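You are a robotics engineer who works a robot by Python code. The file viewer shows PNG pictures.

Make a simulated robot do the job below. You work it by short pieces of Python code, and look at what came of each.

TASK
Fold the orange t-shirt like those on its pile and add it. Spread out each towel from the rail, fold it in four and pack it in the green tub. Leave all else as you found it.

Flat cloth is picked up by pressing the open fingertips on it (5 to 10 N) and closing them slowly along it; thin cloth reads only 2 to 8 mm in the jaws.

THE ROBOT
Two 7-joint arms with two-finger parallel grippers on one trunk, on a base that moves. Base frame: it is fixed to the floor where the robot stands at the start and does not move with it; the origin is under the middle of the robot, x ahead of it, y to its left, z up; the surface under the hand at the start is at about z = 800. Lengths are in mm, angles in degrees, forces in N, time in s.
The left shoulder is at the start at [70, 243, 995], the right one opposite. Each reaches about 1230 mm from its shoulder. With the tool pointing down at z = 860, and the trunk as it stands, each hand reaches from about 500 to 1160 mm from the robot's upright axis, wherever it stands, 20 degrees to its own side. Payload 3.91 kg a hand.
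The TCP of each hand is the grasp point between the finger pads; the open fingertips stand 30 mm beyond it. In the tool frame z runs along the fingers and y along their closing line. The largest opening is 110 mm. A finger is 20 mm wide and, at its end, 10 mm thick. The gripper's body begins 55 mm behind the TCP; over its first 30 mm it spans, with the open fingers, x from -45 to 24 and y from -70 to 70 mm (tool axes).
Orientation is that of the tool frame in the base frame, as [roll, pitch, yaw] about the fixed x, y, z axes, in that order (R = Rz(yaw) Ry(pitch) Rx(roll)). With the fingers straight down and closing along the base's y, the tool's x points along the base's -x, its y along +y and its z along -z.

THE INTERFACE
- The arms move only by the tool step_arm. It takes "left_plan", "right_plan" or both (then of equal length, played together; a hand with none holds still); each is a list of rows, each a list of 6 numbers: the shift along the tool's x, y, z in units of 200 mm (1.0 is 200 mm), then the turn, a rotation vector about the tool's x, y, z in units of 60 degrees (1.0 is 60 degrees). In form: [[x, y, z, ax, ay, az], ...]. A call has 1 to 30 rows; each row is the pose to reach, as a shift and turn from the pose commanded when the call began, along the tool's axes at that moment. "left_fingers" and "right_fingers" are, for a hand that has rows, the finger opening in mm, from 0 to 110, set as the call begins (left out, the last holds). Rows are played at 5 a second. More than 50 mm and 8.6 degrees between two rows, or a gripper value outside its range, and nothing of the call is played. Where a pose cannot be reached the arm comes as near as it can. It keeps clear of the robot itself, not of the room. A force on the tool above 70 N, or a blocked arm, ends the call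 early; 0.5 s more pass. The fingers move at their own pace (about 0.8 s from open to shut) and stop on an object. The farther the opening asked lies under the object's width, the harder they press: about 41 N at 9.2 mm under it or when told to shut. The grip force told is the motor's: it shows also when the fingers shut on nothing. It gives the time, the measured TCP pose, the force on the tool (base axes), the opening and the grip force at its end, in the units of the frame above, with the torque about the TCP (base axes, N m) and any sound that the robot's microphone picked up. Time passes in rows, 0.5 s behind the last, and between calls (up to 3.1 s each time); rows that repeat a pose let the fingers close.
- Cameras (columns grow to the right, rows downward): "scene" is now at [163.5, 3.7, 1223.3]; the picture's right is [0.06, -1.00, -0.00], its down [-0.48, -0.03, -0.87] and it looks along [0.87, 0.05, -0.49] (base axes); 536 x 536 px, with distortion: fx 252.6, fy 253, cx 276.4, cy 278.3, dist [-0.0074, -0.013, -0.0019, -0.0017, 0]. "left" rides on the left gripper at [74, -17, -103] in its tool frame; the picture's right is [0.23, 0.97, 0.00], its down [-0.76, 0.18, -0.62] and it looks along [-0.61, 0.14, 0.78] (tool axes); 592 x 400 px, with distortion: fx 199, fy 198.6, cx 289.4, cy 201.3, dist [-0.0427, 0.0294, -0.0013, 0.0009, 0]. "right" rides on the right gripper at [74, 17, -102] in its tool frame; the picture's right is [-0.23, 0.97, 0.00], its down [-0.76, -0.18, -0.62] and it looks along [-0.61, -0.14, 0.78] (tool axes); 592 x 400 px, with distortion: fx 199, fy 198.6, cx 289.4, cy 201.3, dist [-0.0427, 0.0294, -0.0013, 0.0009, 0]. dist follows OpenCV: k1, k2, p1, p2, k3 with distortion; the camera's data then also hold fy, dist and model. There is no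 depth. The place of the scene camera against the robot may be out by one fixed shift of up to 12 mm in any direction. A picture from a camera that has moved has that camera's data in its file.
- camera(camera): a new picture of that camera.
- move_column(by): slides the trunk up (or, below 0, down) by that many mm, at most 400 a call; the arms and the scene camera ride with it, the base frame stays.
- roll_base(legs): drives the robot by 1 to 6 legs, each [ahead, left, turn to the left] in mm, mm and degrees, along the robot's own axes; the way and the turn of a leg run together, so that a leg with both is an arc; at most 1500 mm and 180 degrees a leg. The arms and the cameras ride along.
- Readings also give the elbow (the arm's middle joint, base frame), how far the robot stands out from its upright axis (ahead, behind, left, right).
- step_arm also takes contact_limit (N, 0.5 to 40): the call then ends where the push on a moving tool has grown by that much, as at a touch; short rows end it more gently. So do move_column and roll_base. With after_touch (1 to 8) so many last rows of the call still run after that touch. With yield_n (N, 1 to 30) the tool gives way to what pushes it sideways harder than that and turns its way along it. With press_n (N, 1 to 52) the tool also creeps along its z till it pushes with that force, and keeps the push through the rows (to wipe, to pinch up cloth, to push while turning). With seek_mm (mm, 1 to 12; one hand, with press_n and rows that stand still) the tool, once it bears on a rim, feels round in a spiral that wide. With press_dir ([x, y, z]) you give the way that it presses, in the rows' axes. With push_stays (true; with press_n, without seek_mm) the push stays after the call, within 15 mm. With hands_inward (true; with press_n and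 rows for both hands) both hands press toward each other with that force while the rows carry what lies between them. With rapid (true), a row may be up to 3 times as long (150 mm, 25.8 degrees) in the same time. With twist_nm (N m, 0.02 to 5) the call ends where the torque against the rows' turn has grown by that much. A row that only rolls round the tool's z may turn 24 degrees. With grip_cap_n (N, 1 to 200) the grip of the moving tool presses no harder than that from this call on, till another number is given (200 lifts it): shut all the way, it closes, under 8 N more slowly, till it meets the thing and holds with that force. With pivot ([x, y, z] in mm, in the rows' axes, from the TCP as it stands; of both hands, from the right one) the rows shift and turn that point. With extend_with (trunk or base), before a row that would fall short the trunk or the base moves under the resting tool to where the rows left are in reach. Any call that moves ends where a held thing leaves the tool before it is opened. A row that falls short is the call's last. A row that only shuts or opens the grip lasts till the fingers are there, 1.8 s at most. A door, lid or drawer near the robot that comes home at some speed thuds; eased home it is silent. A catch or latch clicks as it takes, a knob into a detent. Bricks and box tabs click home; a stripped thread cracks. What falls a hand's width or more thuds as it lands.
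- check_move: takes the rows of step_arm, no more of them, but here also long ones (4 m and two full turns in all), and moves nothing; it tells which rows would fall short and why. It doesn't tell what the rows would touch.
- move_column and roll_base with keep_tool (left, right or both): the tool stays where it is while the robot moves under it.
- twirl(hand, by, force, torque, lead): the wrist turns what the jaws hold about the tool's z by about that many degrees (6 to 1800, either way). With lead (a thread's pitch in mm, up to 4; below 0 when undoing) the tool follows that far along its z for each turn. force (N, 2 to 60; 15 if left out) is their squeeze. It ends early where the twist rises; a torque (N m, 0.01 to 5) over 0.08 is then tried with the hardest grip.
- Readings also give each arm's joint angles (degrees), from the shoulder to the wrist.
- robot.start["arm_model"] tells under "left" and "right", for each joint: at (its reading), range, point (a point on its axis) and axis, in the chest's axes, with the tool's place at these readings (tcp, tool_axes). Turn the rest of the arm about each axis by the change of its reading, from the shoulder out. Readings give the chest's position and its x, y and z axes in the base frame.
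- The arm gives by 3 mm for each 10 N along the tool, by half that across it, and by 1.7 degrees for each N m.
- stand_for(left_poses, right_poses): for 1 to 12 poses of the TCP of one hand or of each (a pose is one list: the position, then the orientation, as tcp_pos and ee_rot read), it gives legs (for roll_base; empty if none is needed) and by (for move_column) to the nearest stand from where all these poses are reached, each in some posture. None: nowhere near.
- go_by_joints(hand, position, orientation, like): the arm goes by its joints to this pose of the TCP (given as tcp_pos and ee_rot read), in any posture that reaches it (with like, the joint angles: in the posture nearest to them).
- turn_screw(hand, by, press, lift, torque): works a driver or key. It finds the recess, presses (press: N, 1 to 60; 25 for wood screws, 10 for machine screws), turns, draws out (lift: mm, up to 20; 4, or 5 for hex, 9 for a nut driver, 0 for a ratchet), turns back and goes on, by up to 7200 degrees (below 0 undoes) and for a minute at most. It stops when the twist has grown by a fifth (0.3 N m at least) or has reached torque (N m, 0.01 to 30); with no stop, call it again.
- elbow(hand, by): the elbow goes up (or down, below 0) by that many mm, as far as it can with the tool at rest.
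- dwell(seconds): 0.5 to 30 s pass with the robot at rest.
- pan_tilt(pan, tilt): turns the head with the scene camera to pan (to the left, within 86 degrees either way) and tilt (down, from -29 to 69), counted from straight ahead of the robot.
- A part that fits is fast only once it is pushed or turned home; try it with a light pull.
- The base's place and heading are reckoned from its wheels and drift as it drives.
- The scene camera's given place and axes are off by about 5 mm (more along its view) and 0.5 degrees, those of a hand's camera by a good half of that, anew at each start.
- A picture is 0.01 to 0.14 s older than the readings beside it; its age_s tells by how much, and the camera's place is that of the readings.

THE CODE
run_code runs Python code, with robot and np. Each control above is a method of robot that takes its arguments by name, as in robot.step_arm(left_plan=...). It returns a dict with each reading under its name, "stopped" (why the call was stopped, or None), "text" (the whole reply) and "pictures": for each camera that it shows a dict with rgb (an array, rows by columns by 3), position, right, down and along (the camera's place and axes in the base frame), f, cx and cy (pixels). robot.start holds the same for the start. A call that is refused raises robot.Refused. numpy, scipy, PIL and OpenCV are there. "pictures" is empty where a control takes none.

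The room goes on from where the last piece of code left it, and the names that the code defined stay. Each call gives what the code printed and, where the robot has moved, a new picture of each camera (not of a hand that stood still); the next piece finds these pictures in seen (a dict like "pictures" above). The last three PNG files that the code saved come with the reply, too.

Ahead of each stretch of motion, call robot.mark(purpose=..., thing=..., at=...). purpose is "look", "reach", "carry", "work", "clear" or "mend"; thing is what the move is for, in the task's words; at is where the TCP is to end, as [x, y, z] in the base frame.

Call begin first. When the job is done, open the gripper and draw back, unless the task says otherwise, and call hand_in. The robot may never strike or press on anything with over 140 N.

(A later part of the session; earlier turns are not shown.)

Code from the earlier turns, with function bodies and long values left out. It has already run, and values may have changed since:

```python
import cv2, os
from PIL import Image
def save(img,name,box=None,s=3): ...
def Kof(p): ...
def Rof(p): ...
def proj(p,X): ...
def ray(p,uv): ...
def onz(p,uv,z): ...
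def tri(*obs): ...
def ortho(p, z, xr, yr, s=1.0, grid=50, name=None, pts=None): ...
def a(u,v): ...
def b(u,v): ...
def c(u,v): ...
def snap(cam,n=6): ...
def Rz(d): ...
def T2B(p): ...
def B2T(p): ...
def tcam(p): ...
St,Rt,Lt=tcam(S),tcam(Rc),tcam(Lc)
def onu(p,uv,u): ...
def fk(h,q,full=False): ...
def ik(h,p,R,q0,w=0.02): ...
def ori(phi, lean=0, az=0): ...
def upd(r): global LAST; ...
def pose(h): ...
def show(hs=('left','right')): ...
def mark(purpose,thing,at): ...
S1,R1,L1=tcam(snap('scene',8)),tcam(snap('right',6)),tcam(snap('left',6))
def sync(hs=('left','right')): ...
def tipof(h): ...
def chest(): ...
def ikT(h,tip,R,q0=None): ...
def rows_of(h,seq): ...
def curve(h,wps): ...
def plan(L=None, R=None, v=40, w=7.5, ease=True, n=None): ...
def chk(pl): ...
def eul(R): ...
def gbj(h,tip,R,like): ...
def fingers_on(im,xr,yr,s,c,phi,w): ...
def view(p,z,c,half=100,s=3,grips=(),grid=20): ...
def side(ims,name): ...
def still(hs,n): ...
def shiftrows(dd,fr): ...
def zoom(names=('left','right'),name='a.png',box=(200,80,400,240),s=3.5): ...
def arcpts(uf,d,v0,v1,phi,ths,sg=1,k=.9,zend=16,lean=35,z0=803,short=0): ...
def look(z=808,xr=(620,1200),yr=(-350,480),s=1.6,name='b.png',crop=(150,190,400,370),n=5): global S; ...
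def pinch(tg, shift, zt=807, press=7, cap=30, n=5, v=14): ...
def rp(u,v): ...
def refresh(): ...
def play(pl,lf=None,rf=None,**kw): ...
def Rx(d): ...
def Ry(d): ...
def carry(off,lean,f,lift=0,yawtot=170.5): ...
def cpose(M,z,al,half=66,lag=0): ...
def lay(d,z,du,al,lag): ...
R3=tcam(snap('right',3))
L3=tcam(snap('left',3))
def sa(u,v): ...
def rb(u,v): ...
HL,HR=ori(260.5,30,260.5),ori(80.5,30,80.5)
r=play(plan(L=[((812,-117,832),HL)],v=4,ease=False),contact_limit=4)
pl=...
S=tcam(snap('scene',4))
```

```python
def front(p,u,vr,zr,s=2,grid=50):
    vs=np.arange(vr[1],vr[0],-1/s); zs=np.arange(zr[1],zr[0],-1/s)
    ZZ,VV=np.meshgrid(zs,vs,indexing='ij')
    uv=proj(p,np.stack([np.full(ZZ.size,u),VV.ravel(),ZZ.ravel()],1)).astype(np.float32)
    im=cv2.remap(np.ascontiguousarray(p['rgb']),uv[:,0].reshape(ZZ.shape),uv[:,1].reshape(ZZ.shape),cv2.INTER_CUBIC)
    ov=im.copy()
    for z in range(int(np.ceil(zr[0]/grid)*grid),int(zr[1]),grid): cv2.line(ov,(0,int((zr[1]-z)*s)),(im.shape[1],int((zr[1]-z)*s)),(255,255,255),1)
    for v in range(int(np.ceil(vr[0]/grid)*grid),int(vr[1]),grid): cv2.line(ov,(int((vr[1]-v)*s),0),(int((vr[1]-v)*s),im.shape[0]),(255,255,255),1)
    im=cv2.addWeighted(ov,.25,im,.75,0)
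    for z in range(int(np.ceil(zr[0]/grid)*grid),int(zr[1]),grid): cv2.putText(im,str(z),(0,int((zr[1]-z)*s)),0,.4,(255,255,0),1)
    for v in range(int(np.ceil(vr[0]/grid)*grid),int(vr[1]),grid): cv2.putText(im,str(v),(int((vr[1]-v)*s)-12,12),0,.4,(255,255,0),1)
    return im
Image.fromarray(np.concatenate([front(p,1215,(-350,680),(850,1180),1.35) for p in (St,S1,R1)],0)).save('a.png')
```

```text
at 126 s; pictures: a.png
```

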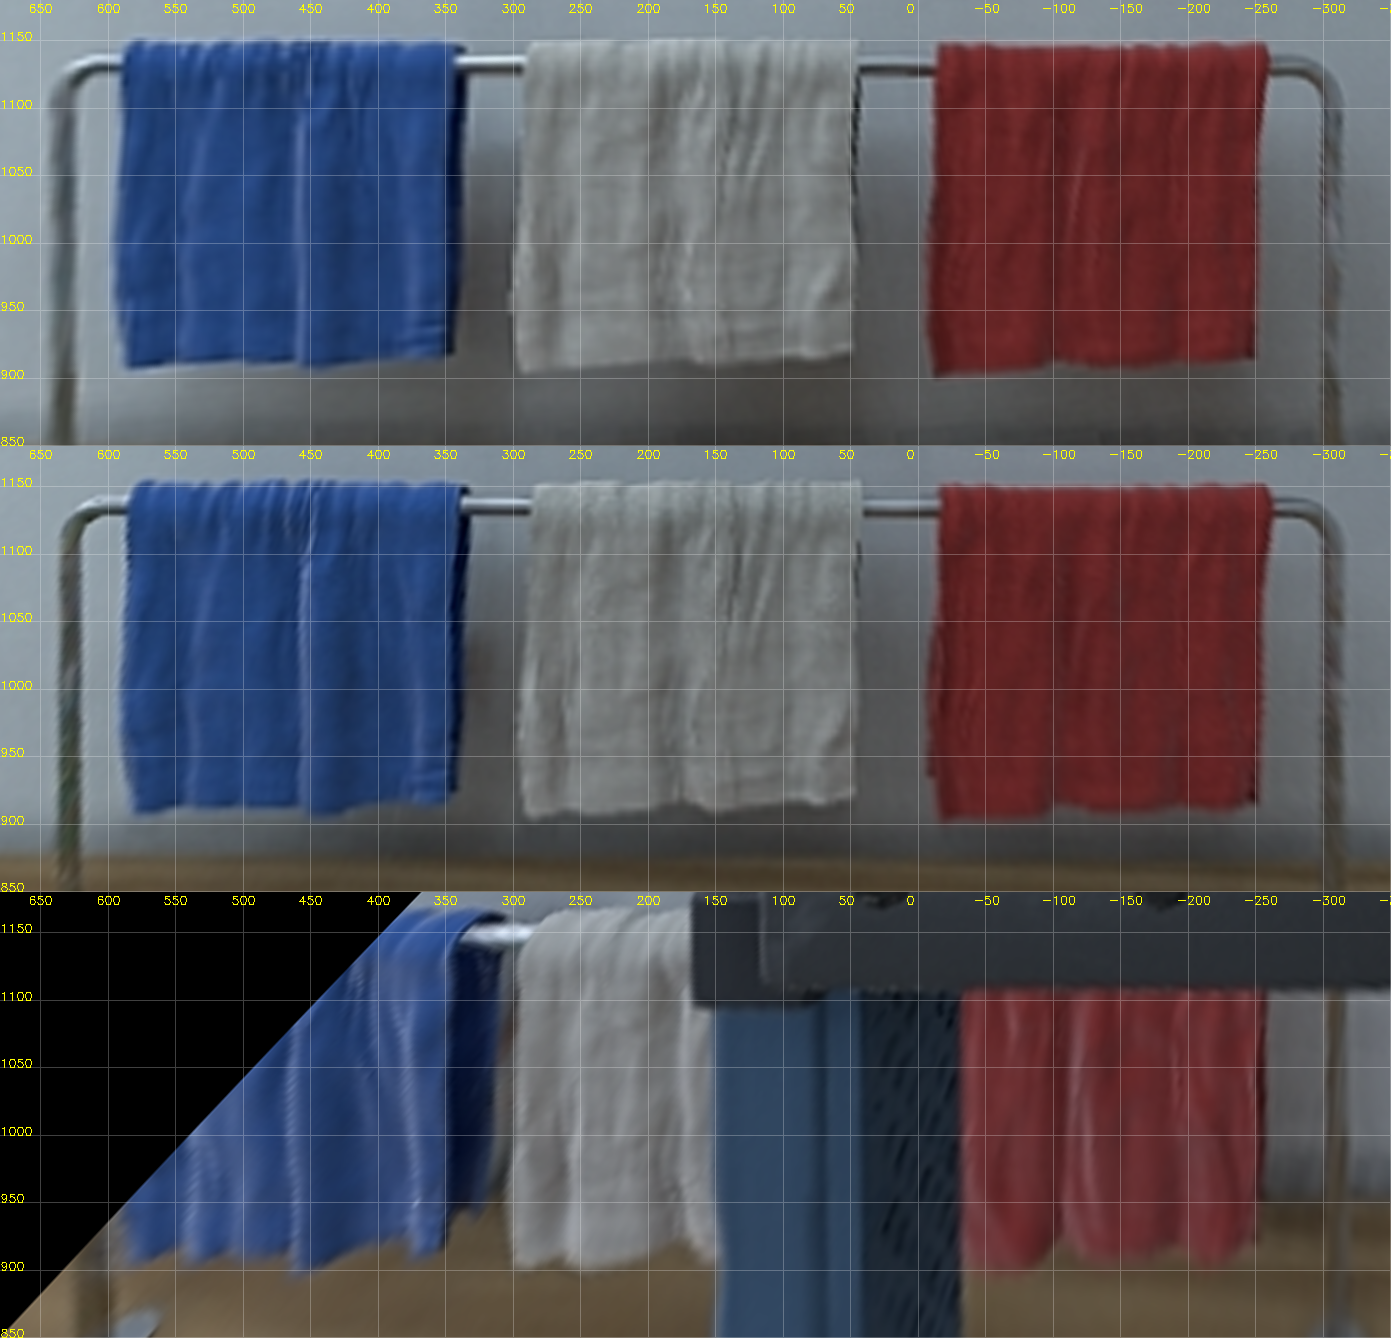

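```python
TL,TR=ori(-45,70,-45),ori(45,70,45)
mark('reach','red towel',(1195,-12,940))
pl=plan(L=[((816,-105,885),HL),((930,-20,965),ori(285,45,285)),((1165,22,945),TL)],R=[((830,-295,930),HR),((960,-305,975),ori(65,48,65)),((1168,-284,952),TR)],v=[25,42,42],w=8)
r=chk(pl)
if 'every row' in r['text']:
    play(pl,lf=40,rf=40); show()
    L3,R3,S=tcam(snap('left',4)),tcam(snap('right',4)),tcam(snap('scene',4))
    save(L3['rgb'],'a.png',(120,0,460,240),4); save(R3['rgb'],'b.png',(120,0,460,240),4); save(S['rgb'],'c.png',(280,110,480,350),4)
```

```text
rows 14 every row is in reach
t 129.6 stopped: None
left tip [1165.    20.3  945.1] z [ 0.66 -0.67 -0.34] x [ 0.24 -0.24  0.94] F [-0.1  0.2 -0.1] w 39.5 g 0.1 q [73, 27, -84, 87, -144, 22, 41] el [ 726.  583. 1058.]
right tip [1167.8 -284.2  951.1] z [ 0.67  0.66 -0.34] x [0.24 0.24 0.94] F [-0.1  0.1  0.2] w 40.4 g 0.1 q [70, 59, -78, 80, -40, 27, -66] el [ 533. -562. 1102.]
at 130 s; pictures: scene, right, left, a.png, b.png, c.png
```

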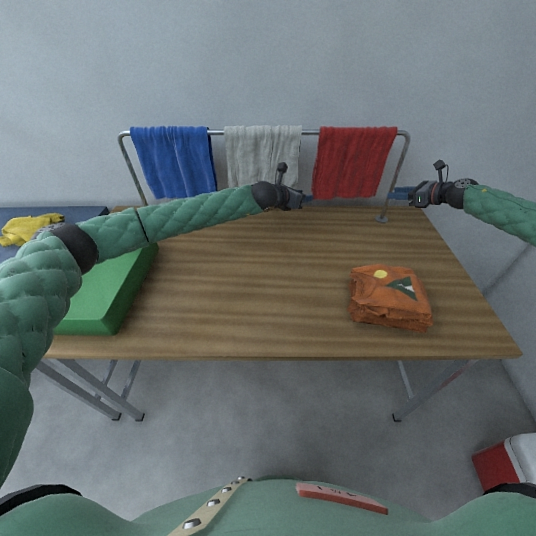

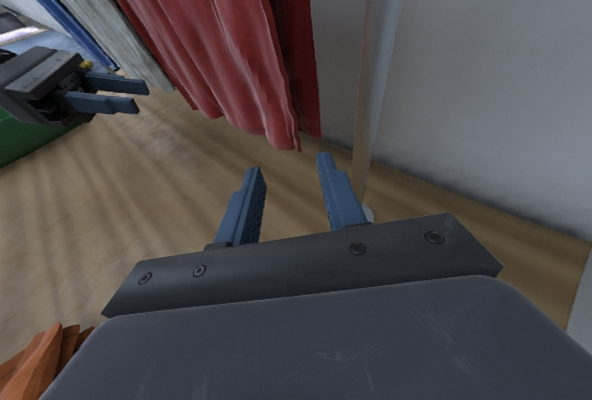

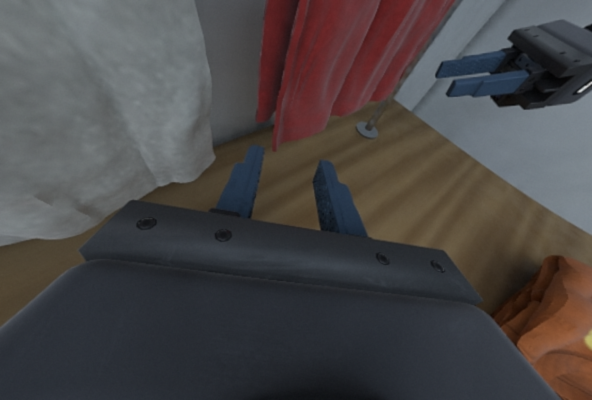

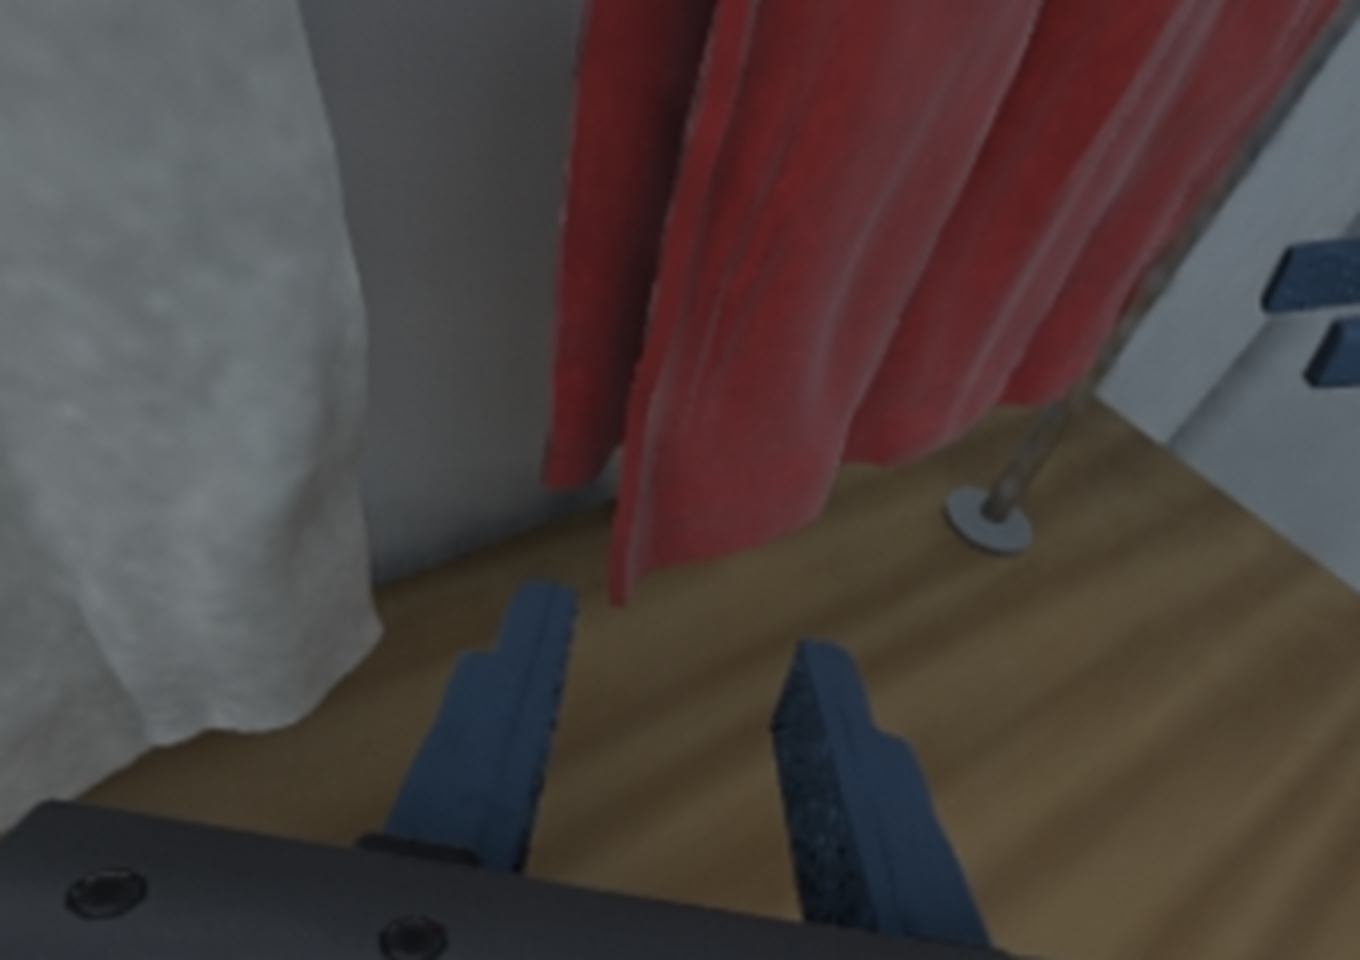

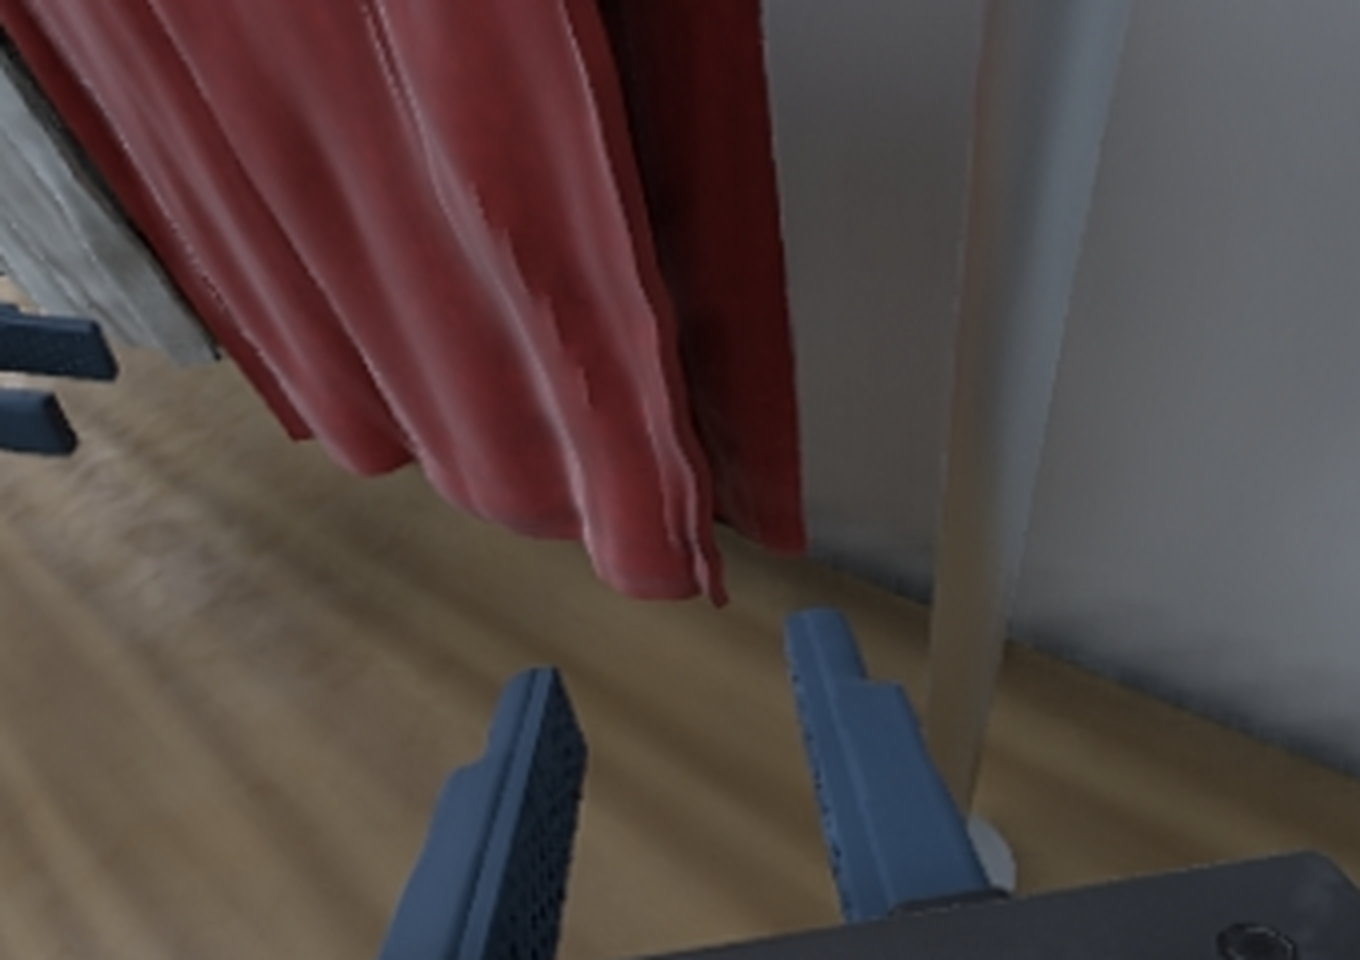

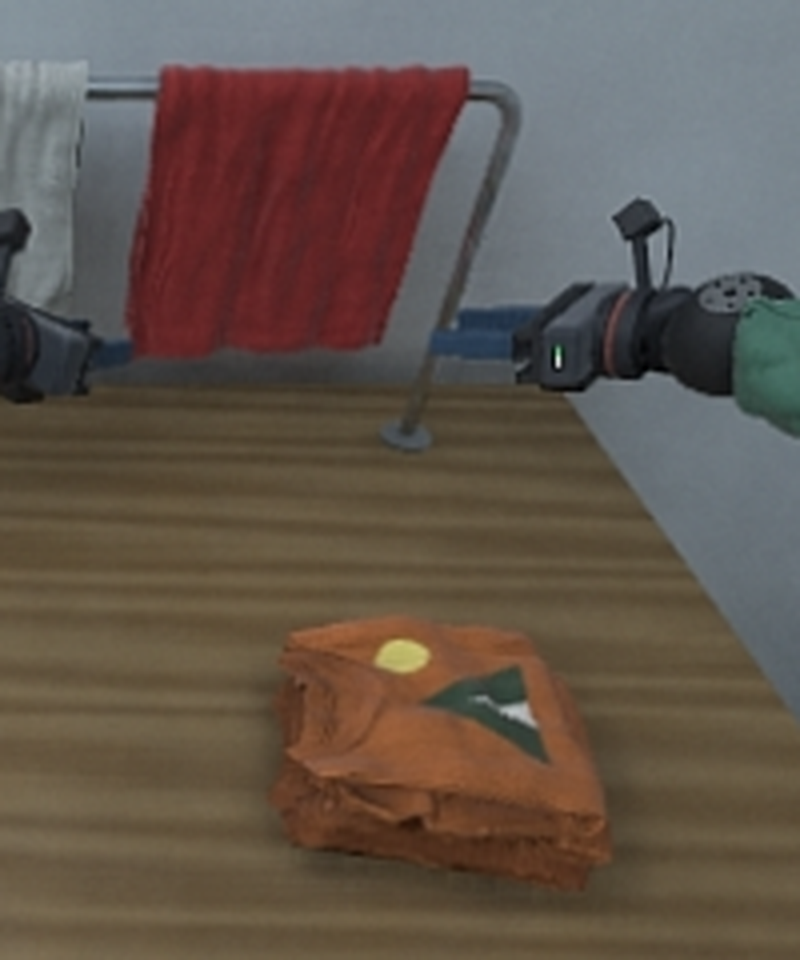

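```python
def hz(u,v): return (120+u/4-.375,v/4-.375)
def sz(u,v): return (280+u/4-.375,110+v/4-.375)
def onv(p,uv,v):
    d=ray(p,uv); t=(v-p['position'][1])/d[:,1]
    return p['position']+d*t[:,None]
print('FL',tri((L3,hz(612,605)),(R3,hz(292,440)),(S,sz(137,357))),tri((L3,hz(612,605)),(R3,hz(292,440))))
print('FR',tri((R3,hz(728,603)),(S,sz(381,342))),tri((R3,hz(728,603)),(St,a(1100,305))))
for v in (-10,-15,-20): print('L v',v,'front',onv(L3,[hz(612,605),hz(622,480),hz(640,350)],v).round().tolist(),'back',onv(L3,[hz(545,487),hz(553,300)],v).round().tolist())
for v in (-245,-250,-255): print('R v',v,'front',onv(R3,[hz(728,603),hz(712,490),hz(683,350)],v).round().tolist(),'back',onv(R3,[hz(807,553),hz(795,350)],v).round().tolist())
print('post',onv(R3,[hz(932,600),hz(1010,600)],-310).round(), onz(R3,[hz(975,860)],805))
```

```text
FL (array([1211.8,  -17.1,  903.5]), [6.6, 5.5, 5.3]) (array([1211.9,  -12. ,  902. ]), [4.7, 4.7])
FR (array([1211.7, -252.6,  918.7]), [1.4, 1.4]) (array([1212.7, -251.2,  915.8]), [0.5, 0.5])
L v -10 front [[1214.0, -10.0, 907.0], [1219.0, -10.0, 943.0], [1220.0, -10.0, 972.0]] back [[1246.0, -10.0, 921.0], [1249.0, -10.0, 967.0]]
L v -15 front [[1219.0, -15.0, 900.0], [1224.0, -15.0, 938.0], [1225.0, -15.0, 968.0]] back [[1252.0, -15.0, 915.0], [1255.0, -15.0, 963.0]]
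L v -20 front [[1224.0, -20.0, 894.0], [1229.0, -20.0, 932.0], [1230.0, -20.0, 965.0]] back [[1258.0, -20.0, 909.0], [1262.0, -20.0, 959.0]]
R v -245 front [[1218.0, -245.0, 907.0], [1221.0, -245.0, 942.0], [1221.0, -245.0, 977.0]] back [[1254.0, -245.0, 896.0], [1257.0, -245.0, 957.0]]
R v -250 front [[1214.0, -250.0, 913.0], [1217.0, -250.0, 948.0], [1217.0, -250.0, 981.0]] back [[1248.0, -250.0, 903.0], [1251.0, -250.0, 961.0]]
R v -255 front [[1209.0, -255.0, 920.0], [1212.0, -255.0, 953.0], [1212.0, -255.0, 984.0]] back [[1242.0, -255.0, 910.0], [1245.0, -255.0, 966.0]]
post [[1212. -310.  946.]
 [1251. -310.  911.]] [[1235.76234629 -321.20454773  805.        ]]
at 130 s; pictures: none, as the robot has not moved
```

```python
pl=plan(L=[((1203,-8,928),TL),((1212,-20,922),TL),((1212,-39,921),TL)],R=[((1200,-256,938),TR),((1209,-244,934),TR),((1209,-225,933),TR)],v=[18,12,12])
play(pl); show()
zoom(box=(170,30,410,230),s=3)
```

```text
t 132.2 stopped: None
left tip [1211.6  -39.7  920.9] z [ 0.66 -0.67 -0.34] x [ 0.24 -0.24  0.94] F [-0.3  0.2  0.1] w 39.5 g 0.1 q [74, 19, -86, 75, -142, 18, 39] el [ 753.  506. 1058.]
right tip [1208.7 -226.2  931.5] z [ 0.67  0.66 -0.34] x [0.24 0.24 0.94] F [ 0.1  0.1 -0.2] w 40.4 g 0.1 q [71, 53, -80, 76, -42, 25, -64] el [ 580. -525. 1090.]
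at 132 s; pictures: scene, right, left, a.png
```

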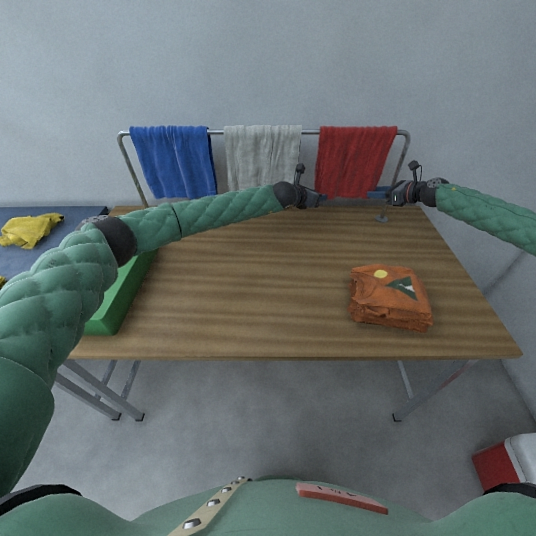

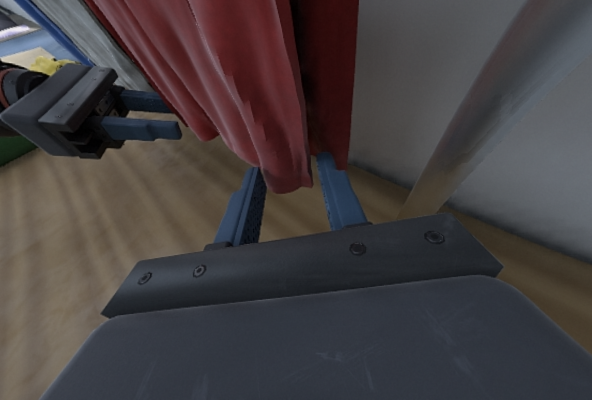

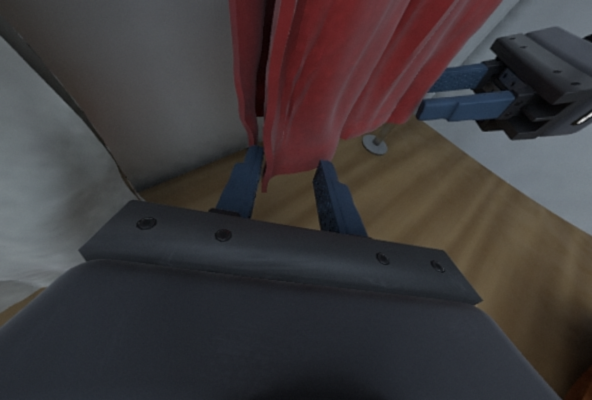

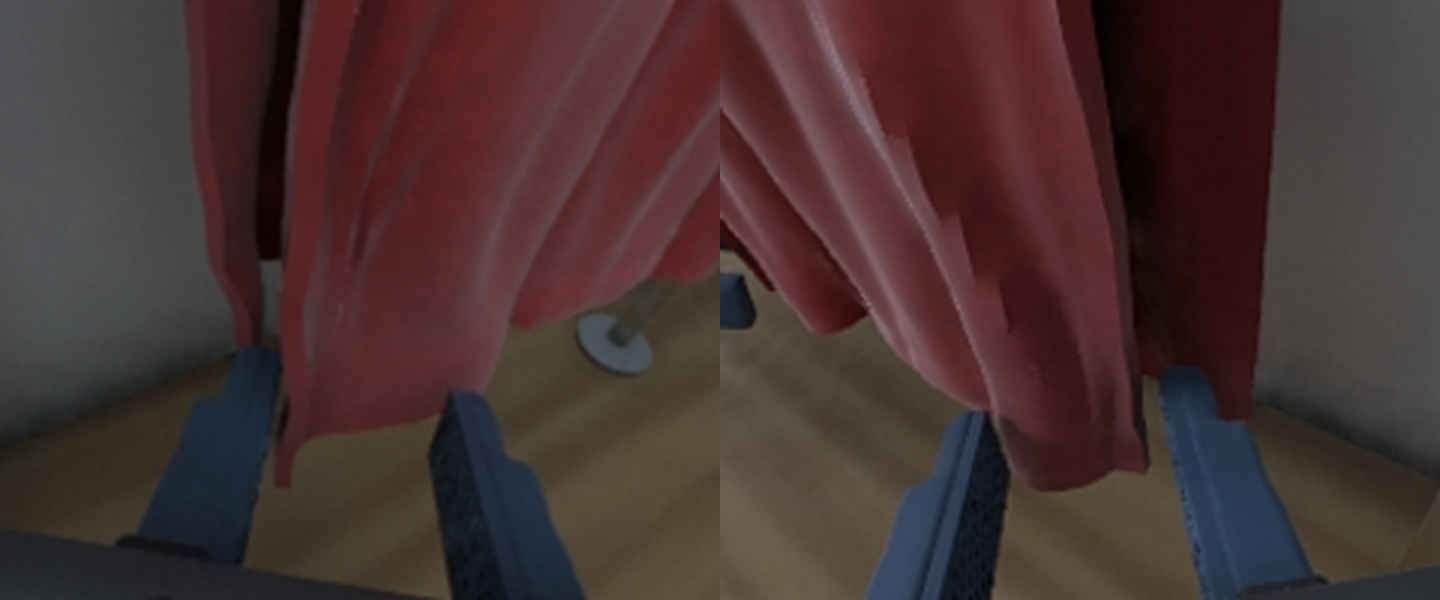

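```python
play(shiftrows({'left':TL[:,2]*5,'right':TR[:,2]*5},[.6,1,1,1]),lf=0,rf=0,grip_cap_n=30); show()
mark('carry','red towel',(1000,40,1330))
def tw(p,half,pitch): # both hands on the corners, pitched about v from the rail pose
    p=np.array(p,float)
    return (p+[0,half,0],Ry(pitch)@TL),(p-[0,half,0],Ry(pitch)@TR)
print(tipof('left')[0],tipof('right')[0])
W=[tw((1150,-132,940),90,8),tw((1060,-132,1010),96,25)]
pl=plan(L=[w[0] for w in W],R=[w[1] for w in W],v=30)
chk(pl); play(pl); show()
save(snap('scene',3)['rgb'],'a.png',(260,90,480,250),6)
```

```text
t 133.7 stopped: None
left tip [1214.8  -42.5  919.2] z [ 0.66 -0.66 -0.34] x [ 0.24 -0.24  0.94] F [-0.2  0.4  0.3] w 2.9 g 34.8 q [74, 18, -86, 74, -141, 18, 39] el [ 754.  501. 1058.]
right tip [1212.1 -222.2  930.5] z [ 0.66  0.67 -0.34] x [0.24 0.24 0.94] F [-0.1  0.1  0.1] w 6.3 g 4.9 q [71, 52, -80, 76, -42, 25, -64] el [ 584. -522. 1090.]
[1215.32231512  -42.32231512  919.28989928] [1212.32231512 -221.67768488  931.28989928]
rows 8 every row is in reach
t 137.1 stopped: None
left tip [1059.2  -36.9 1009.6] z [ 0.46 -0.67 -0.59] x [ 0.62 -0.24  0.75] F [ 0.3  0.5 -0.5] w 3.1 g 26.0 q [84, 26, -87, 97, -116, 39, 46] el [ 748.  572. 1147.]
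right tip [1059.8 -229.  1008.3] z [ 0.46  0.66 -0.6 ] x [0.61 0.25 0.75] F [-0.1 -0.  -0.1] w 4.8 g 25.1 q [96, 65, -103, 96, -54, 36, -24] el [ 503. -590. 1217.]
at 139 s; pictures: scene, right, left, a.png
```

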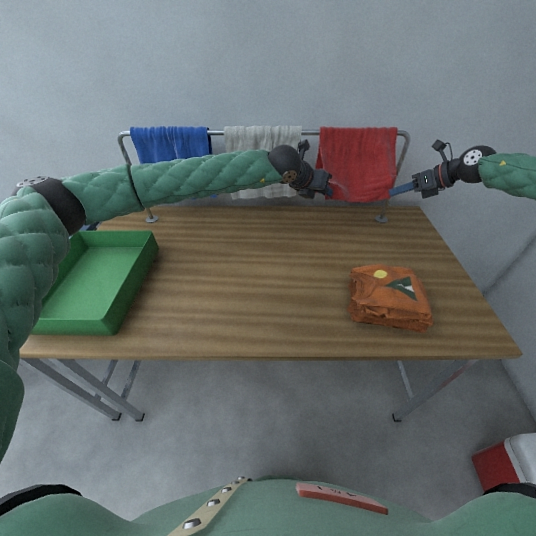

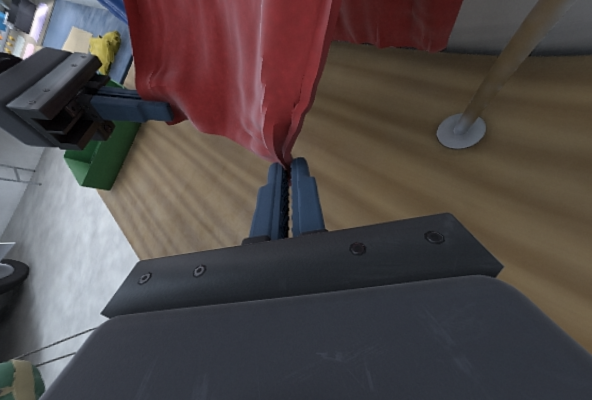

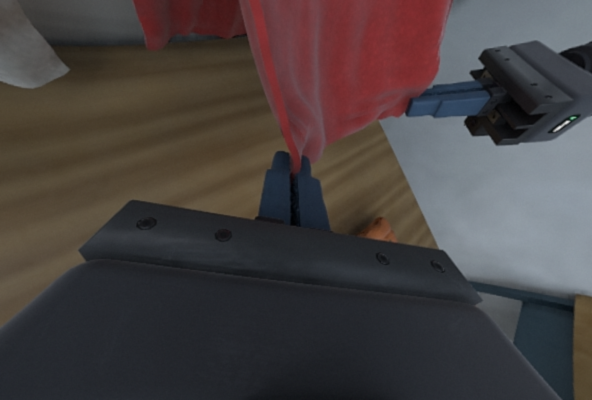

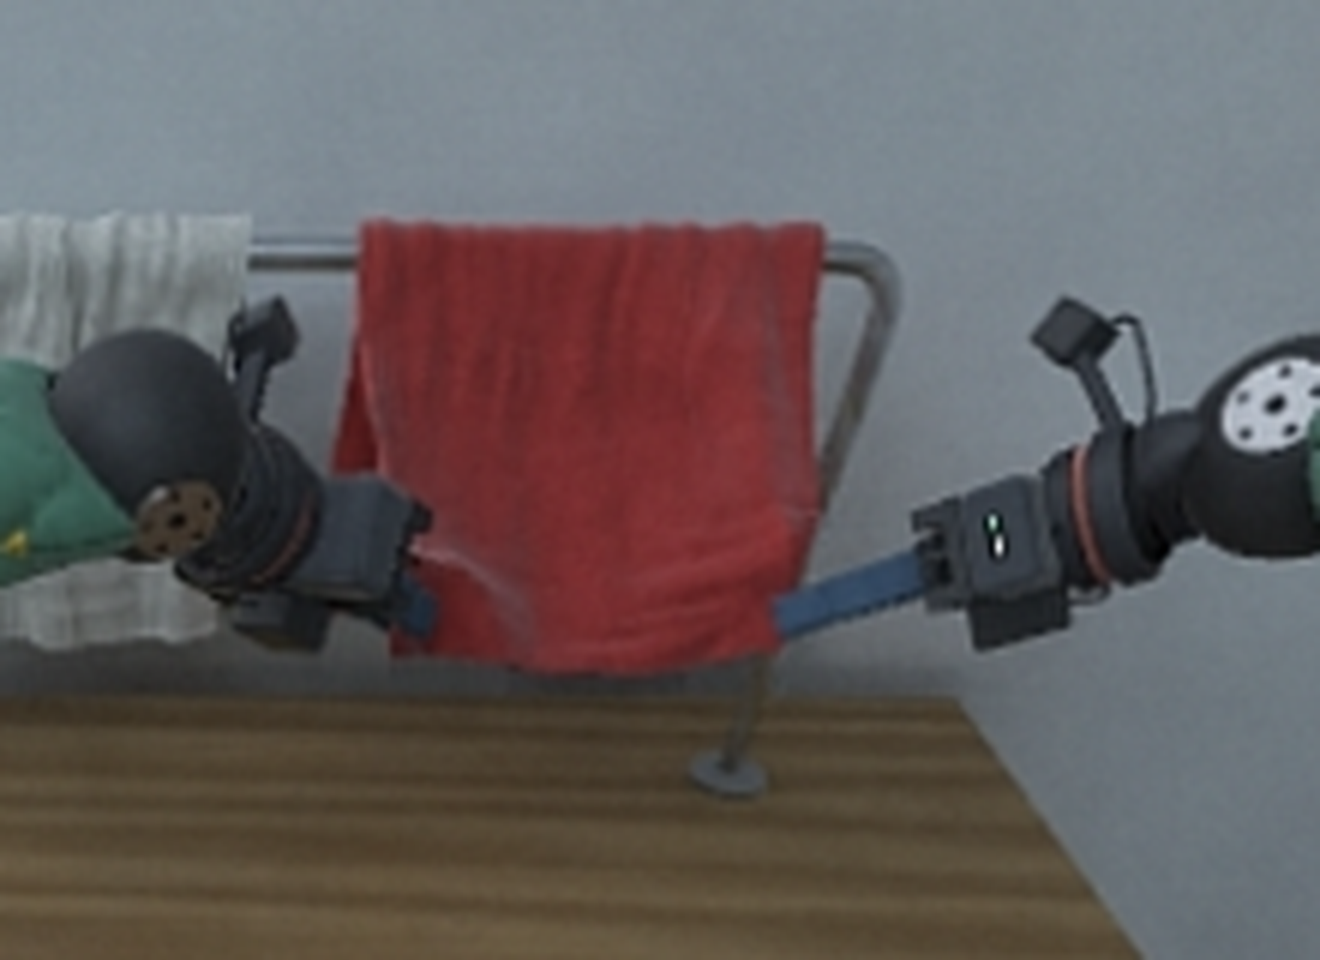

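```python
W=[tw((995,-132,1130),99,55),tw((965,-132,1300),101,80),tw((950,-132,1480),102,85)]
pl=plan(L=[w[0] for w in W],R=[w[1] for w in W],v=36)
r=chk(pl)
if 'every row' in r['text']: play(pl); show()
```

```text
rows 16 every row is in reach
t 143.2 stopped: None
left tip [ 949.2  -31.  1480. ] z [-0.28 -0.66 -0.69] x [ 0.96 -0.24 -0.16] F [ 0.2  0.1 -1.1] w 3.0 g 25.4 q [108, 14, -67, 68, -47, 89, 59] el [ 749.  469. 1379.]
right tip [ 948.8 -231.4 1478.3] z [-0.28  0.66 -0.7 ] x [ 0.96  0.25 -0.16] F [-0.1  0.4 -0.5] w 4.8 g 25.0 q [127, 48, -101, 67, -25, 109, 28] el [ 559. -493. 1426.]
at 143 s; pictures: scene, right, left
```

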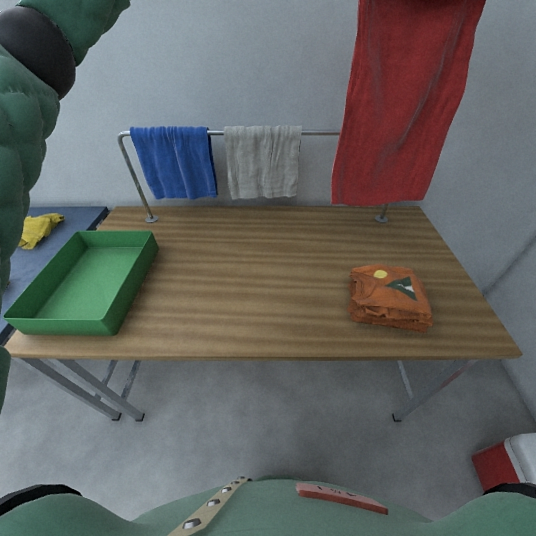

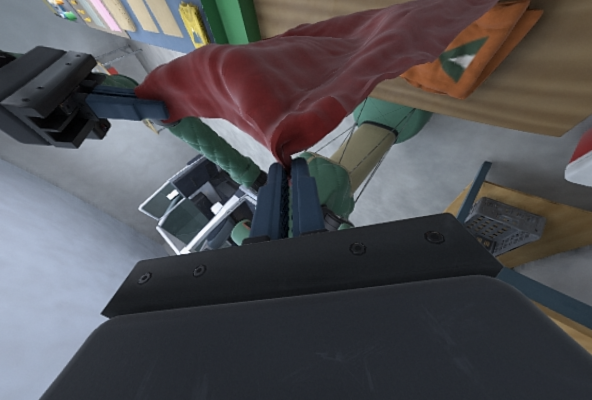

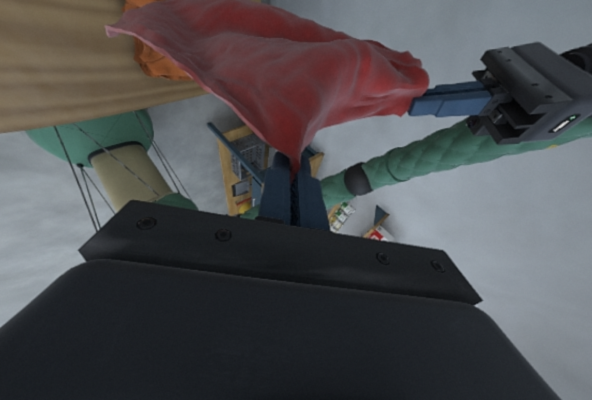

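```python
S,L3,R3=tcam(snap('scene',3)),tcam(snap('left',2)),tcam(snap('right',2))
print(onu(S,[(333,204),(422,203),(357,20),(480,20)],950).round(), tri((S,(333,204)),(L3,(106,30))),tri((S,(422,203)),(R3,(497,2))))
save(S['rgb'],'a.png',(300,0,536,230),4)
side([np.array(Image.fromarray(p['rgb']).crop((60,0,520,230)).resize((690,345))) for p in (L3,R3)],'b.png')
```

```text
[[ 950.  -32. 1037.]
 [ 950. -277. 1039.]
 [ 950.  -20. 1394.]
 [ 950. -242. 1404.]] (array([ 906.8,  -17. , 1061.8]), [4.5, 4.5]) (array([ 931.6, -263.3, 1050.2]), [1.2, 1.2])
at 150 s; pictures: a.png, b.png
```

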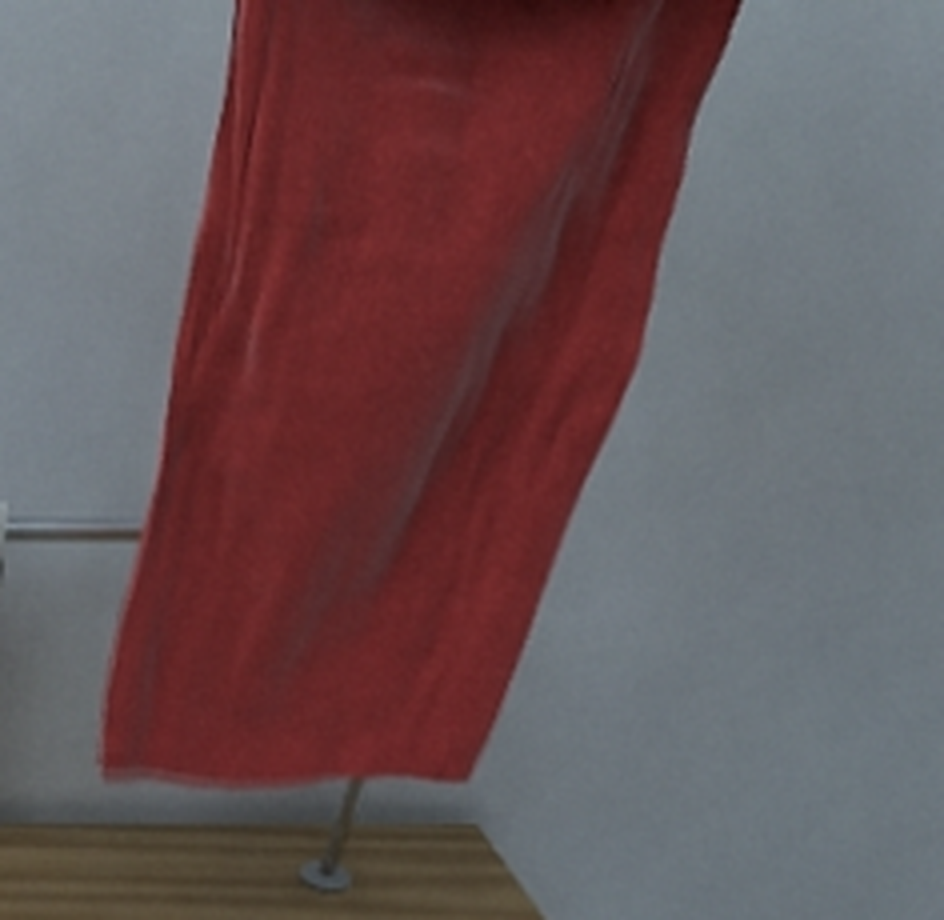

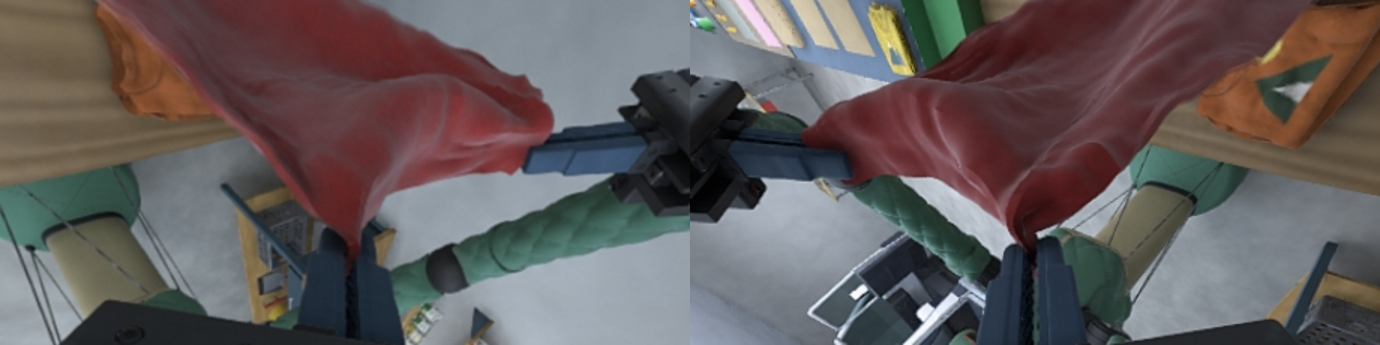

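```python
VC=215
mark('work','red towel',(710,VC+125,842))
W=[tw((1035,20,1405),104,88),tw((1125,VC-15,1315),106,90),tw((1135,VC,1262),107,90),tw((1090,VC,1205),107,90),tw((900,VC,1015),107,90),tw((770,VC,885),107,90),tw((715,VC,842),107,90)]
pl=plan(L=[w[0] for w in W],R=[w[1] for w in W],v=[32,32,20,28,38,36,22])
r=chk(pl)
if 'every row' in r['text']:
    play(pl); show(); look(z=804,xr=(620,1220),yr=(-150,560),s=1.7,crop=(130,170,380,370))
```

```text
rows 36 every row is in reach
t 160.6 stopped: None
left tip [714.6 321.3 840.6] z [-0.34 -0.66 -0.67] x [ 0.94 -0.24 -0.24] F [ 0.7 -0.8 -0.6] w 3.0 g 25.1 q [58, 66, -78, 120, -63, 64, 32] el [ 470.  849. 1073.]
right tip [713.3 106.5 838.8] z [-0.34  0.66 -0.67] x [ 0.94  0.24 -0.24] F [-0.1  0.9 -0.6] w 4.8 g 25.5 q [96, 44, -122, 121, -48, 35, 32] el [ 656. -467. 1221.]
at 161 s; pictures: scene, right, left, a.png, b.png
```

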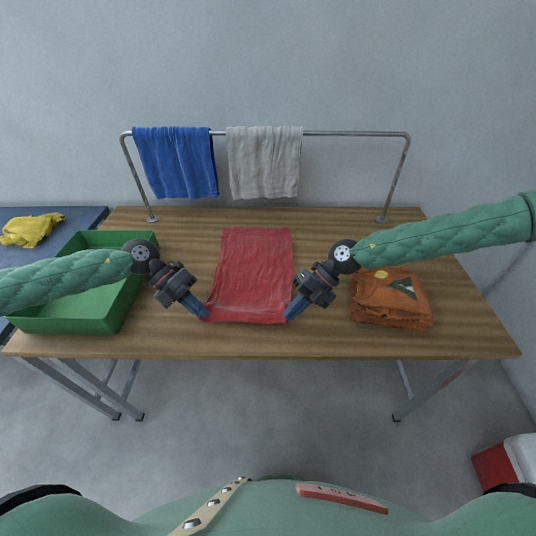

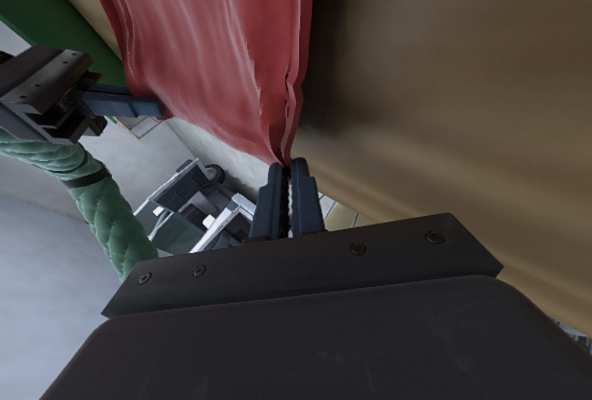

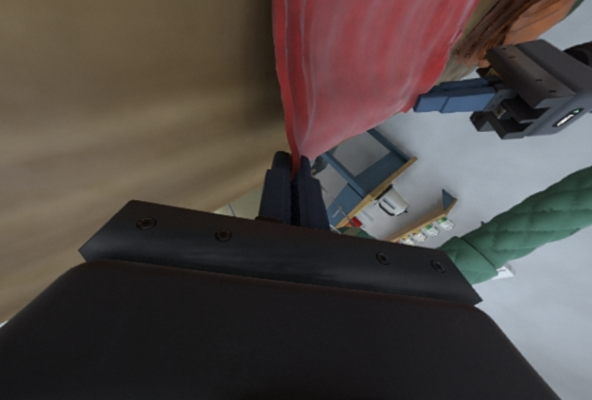

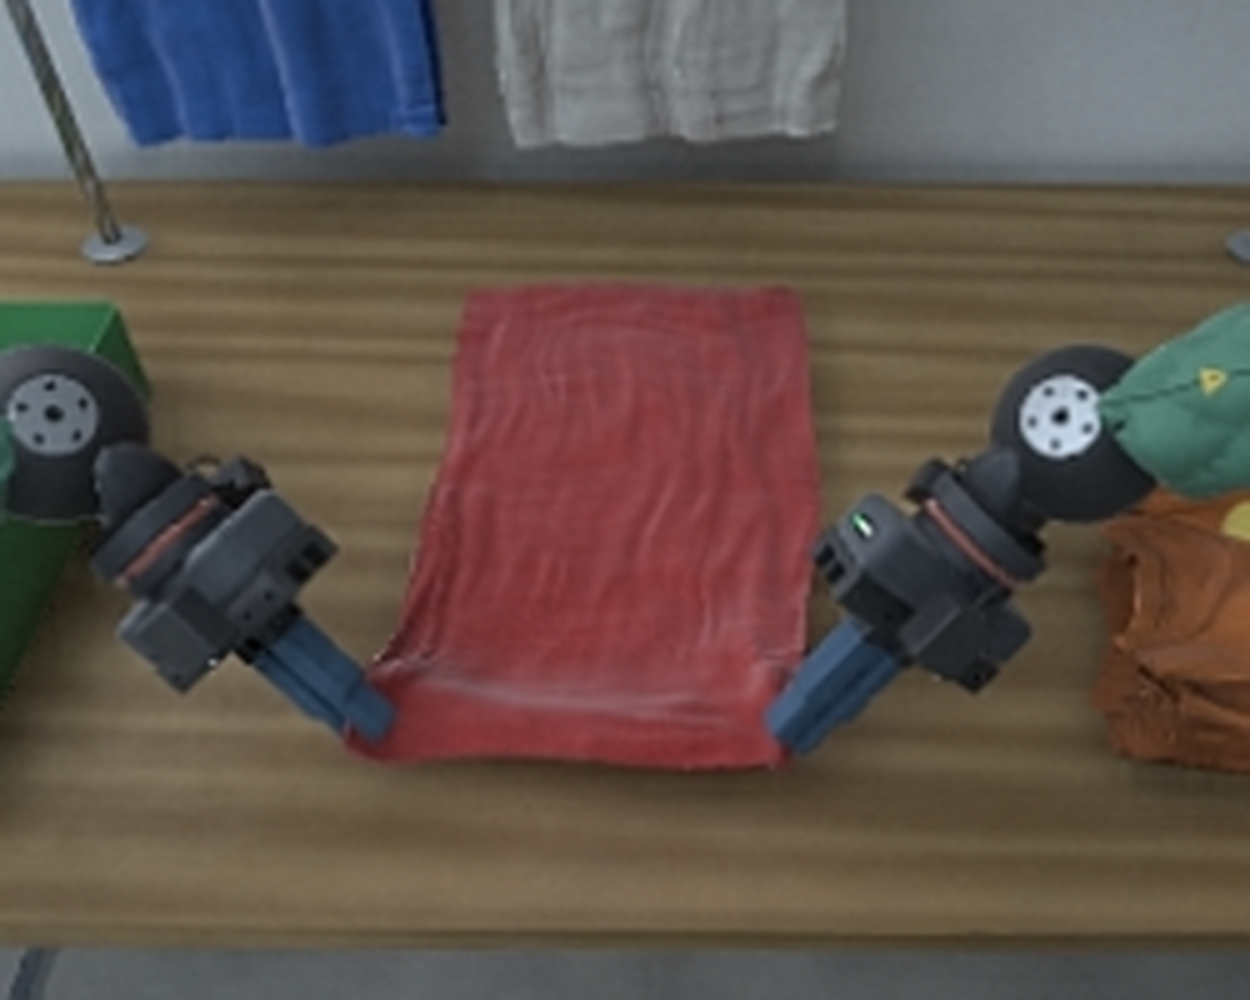

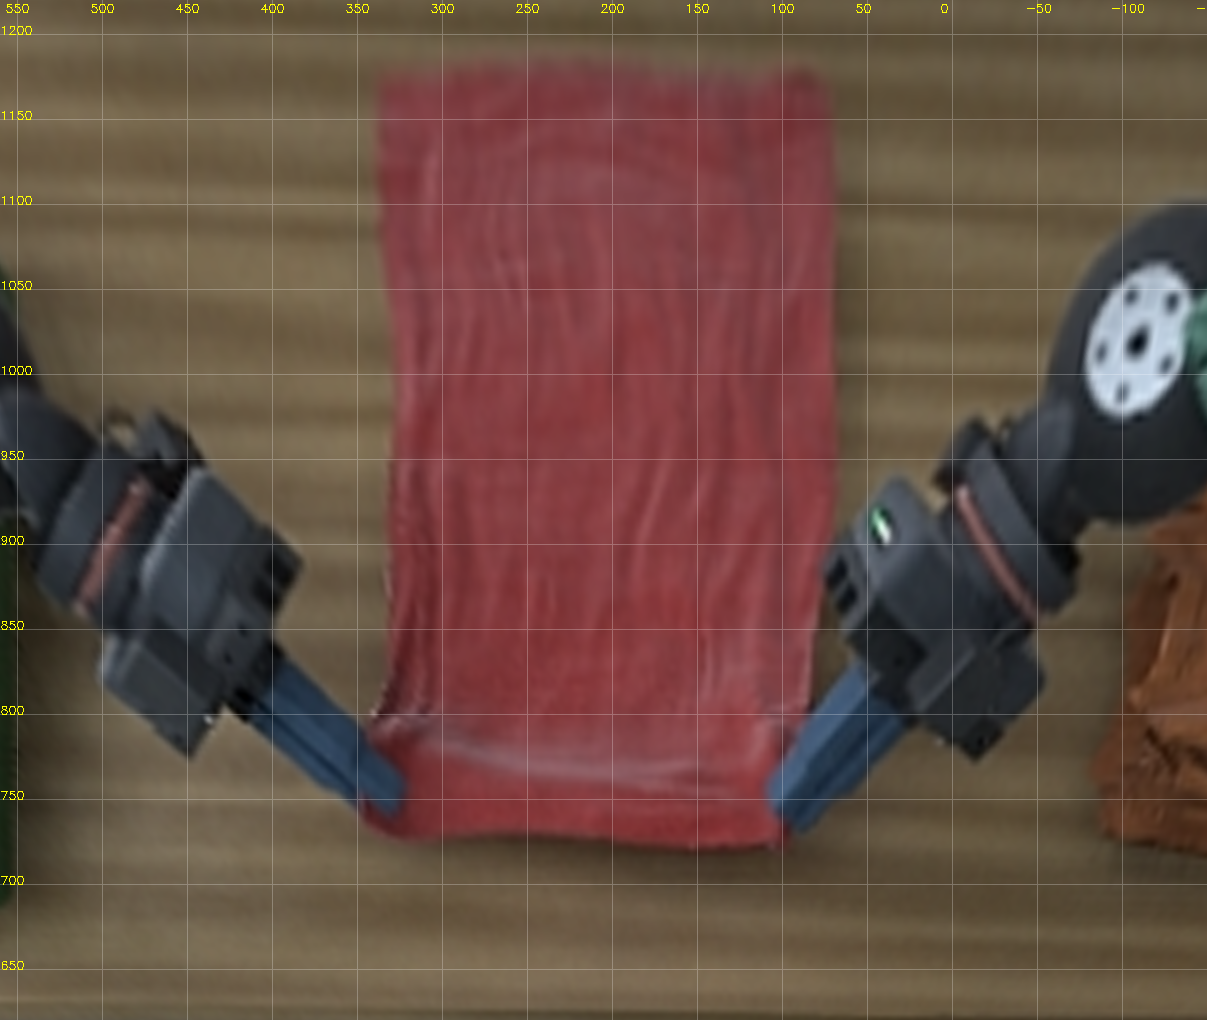

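```python
W=[tw((695,VC-2,828),108,90),tw((677,VC-3,823),108,90)]
pl=plan(L=[w[0] for w in W],R=[w[1] for w in W],v=14)
chk(pl); play(pl); show()
mark('clear','red towel',(1110,322,875))
(pL,AL),(pR,AR)=tipof('left'),tipof('right')
pl=plan(L=[(pL+[0,22,3],AL),(pL+[4,48,22],AL),((800,375,915),ori(325,25,255)),((1000,335,905),ori(282,5,255)),((1108,322,850),ori(270))],
        R=[(pR+[0,-22,3],AR),(pR+[4,-48,22],AR),((800,50,915),ori(35,25,105)),((1000,75,905),ori(78,5,105)),((1110,88,850),ori(90))],v=[11,18,40,45,35],w=8)
for h in pl: pl[h]=[tipof(h)]*2+pl[h]
r=chk(pl)
play(pl,lf=26,rf=26); show(); look(z=804,xr=(620,1220),yr=(-150,560),s=1.7,crop=(130,170,380,370))
```

```text
rows 5 every row is in reach
t 162.1 stopped: None
left tip [676.1 318.7 821.7] z [-0.34 -0.66 -0.66] x [ 0.94 -0.24 -0.24] F [ 0.5 -2.2 -0.3] w 3.0 g 25.7 q [56, 68, -79, 124, -65, 61, 32] el [ 450.  857. 1072.]
right tip [675.3 102.2 818.9] z [-0.34  0.66 -0.67] x [ 0.94  0.24 -0.24] F [-0.1  2.3 -0.6] w 4.8 g 25.2 q [95, 44, -125, 124, -52, 31, 34] el [ 652. -471. 1215.]
rows 22 every row is in reach
t 167.9 stopped: None
left tip [1107.7  321.5  849. ] z [ 0. -0. -1.] x [-0. -1.  0.] F [-0.2  0.3 -0.2] w 26.0 g 0.0 q [78, 34, -83, 78, -100, 87, -46] el [ 709.  639. 1106.]
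right tip [1109.8   87.2  846.3] z [-0.   -0.01 -1.  ] x [ 0.    1.   -0.01] F [-0.1 -0.4 -0.3] w 25.9 g 0.1 q [99, 17, -120, 72, -73, 66, -40] el [ 768. -241. 1265.]
at 168 s; pictures: scene, right, left, a.png, b.png
```

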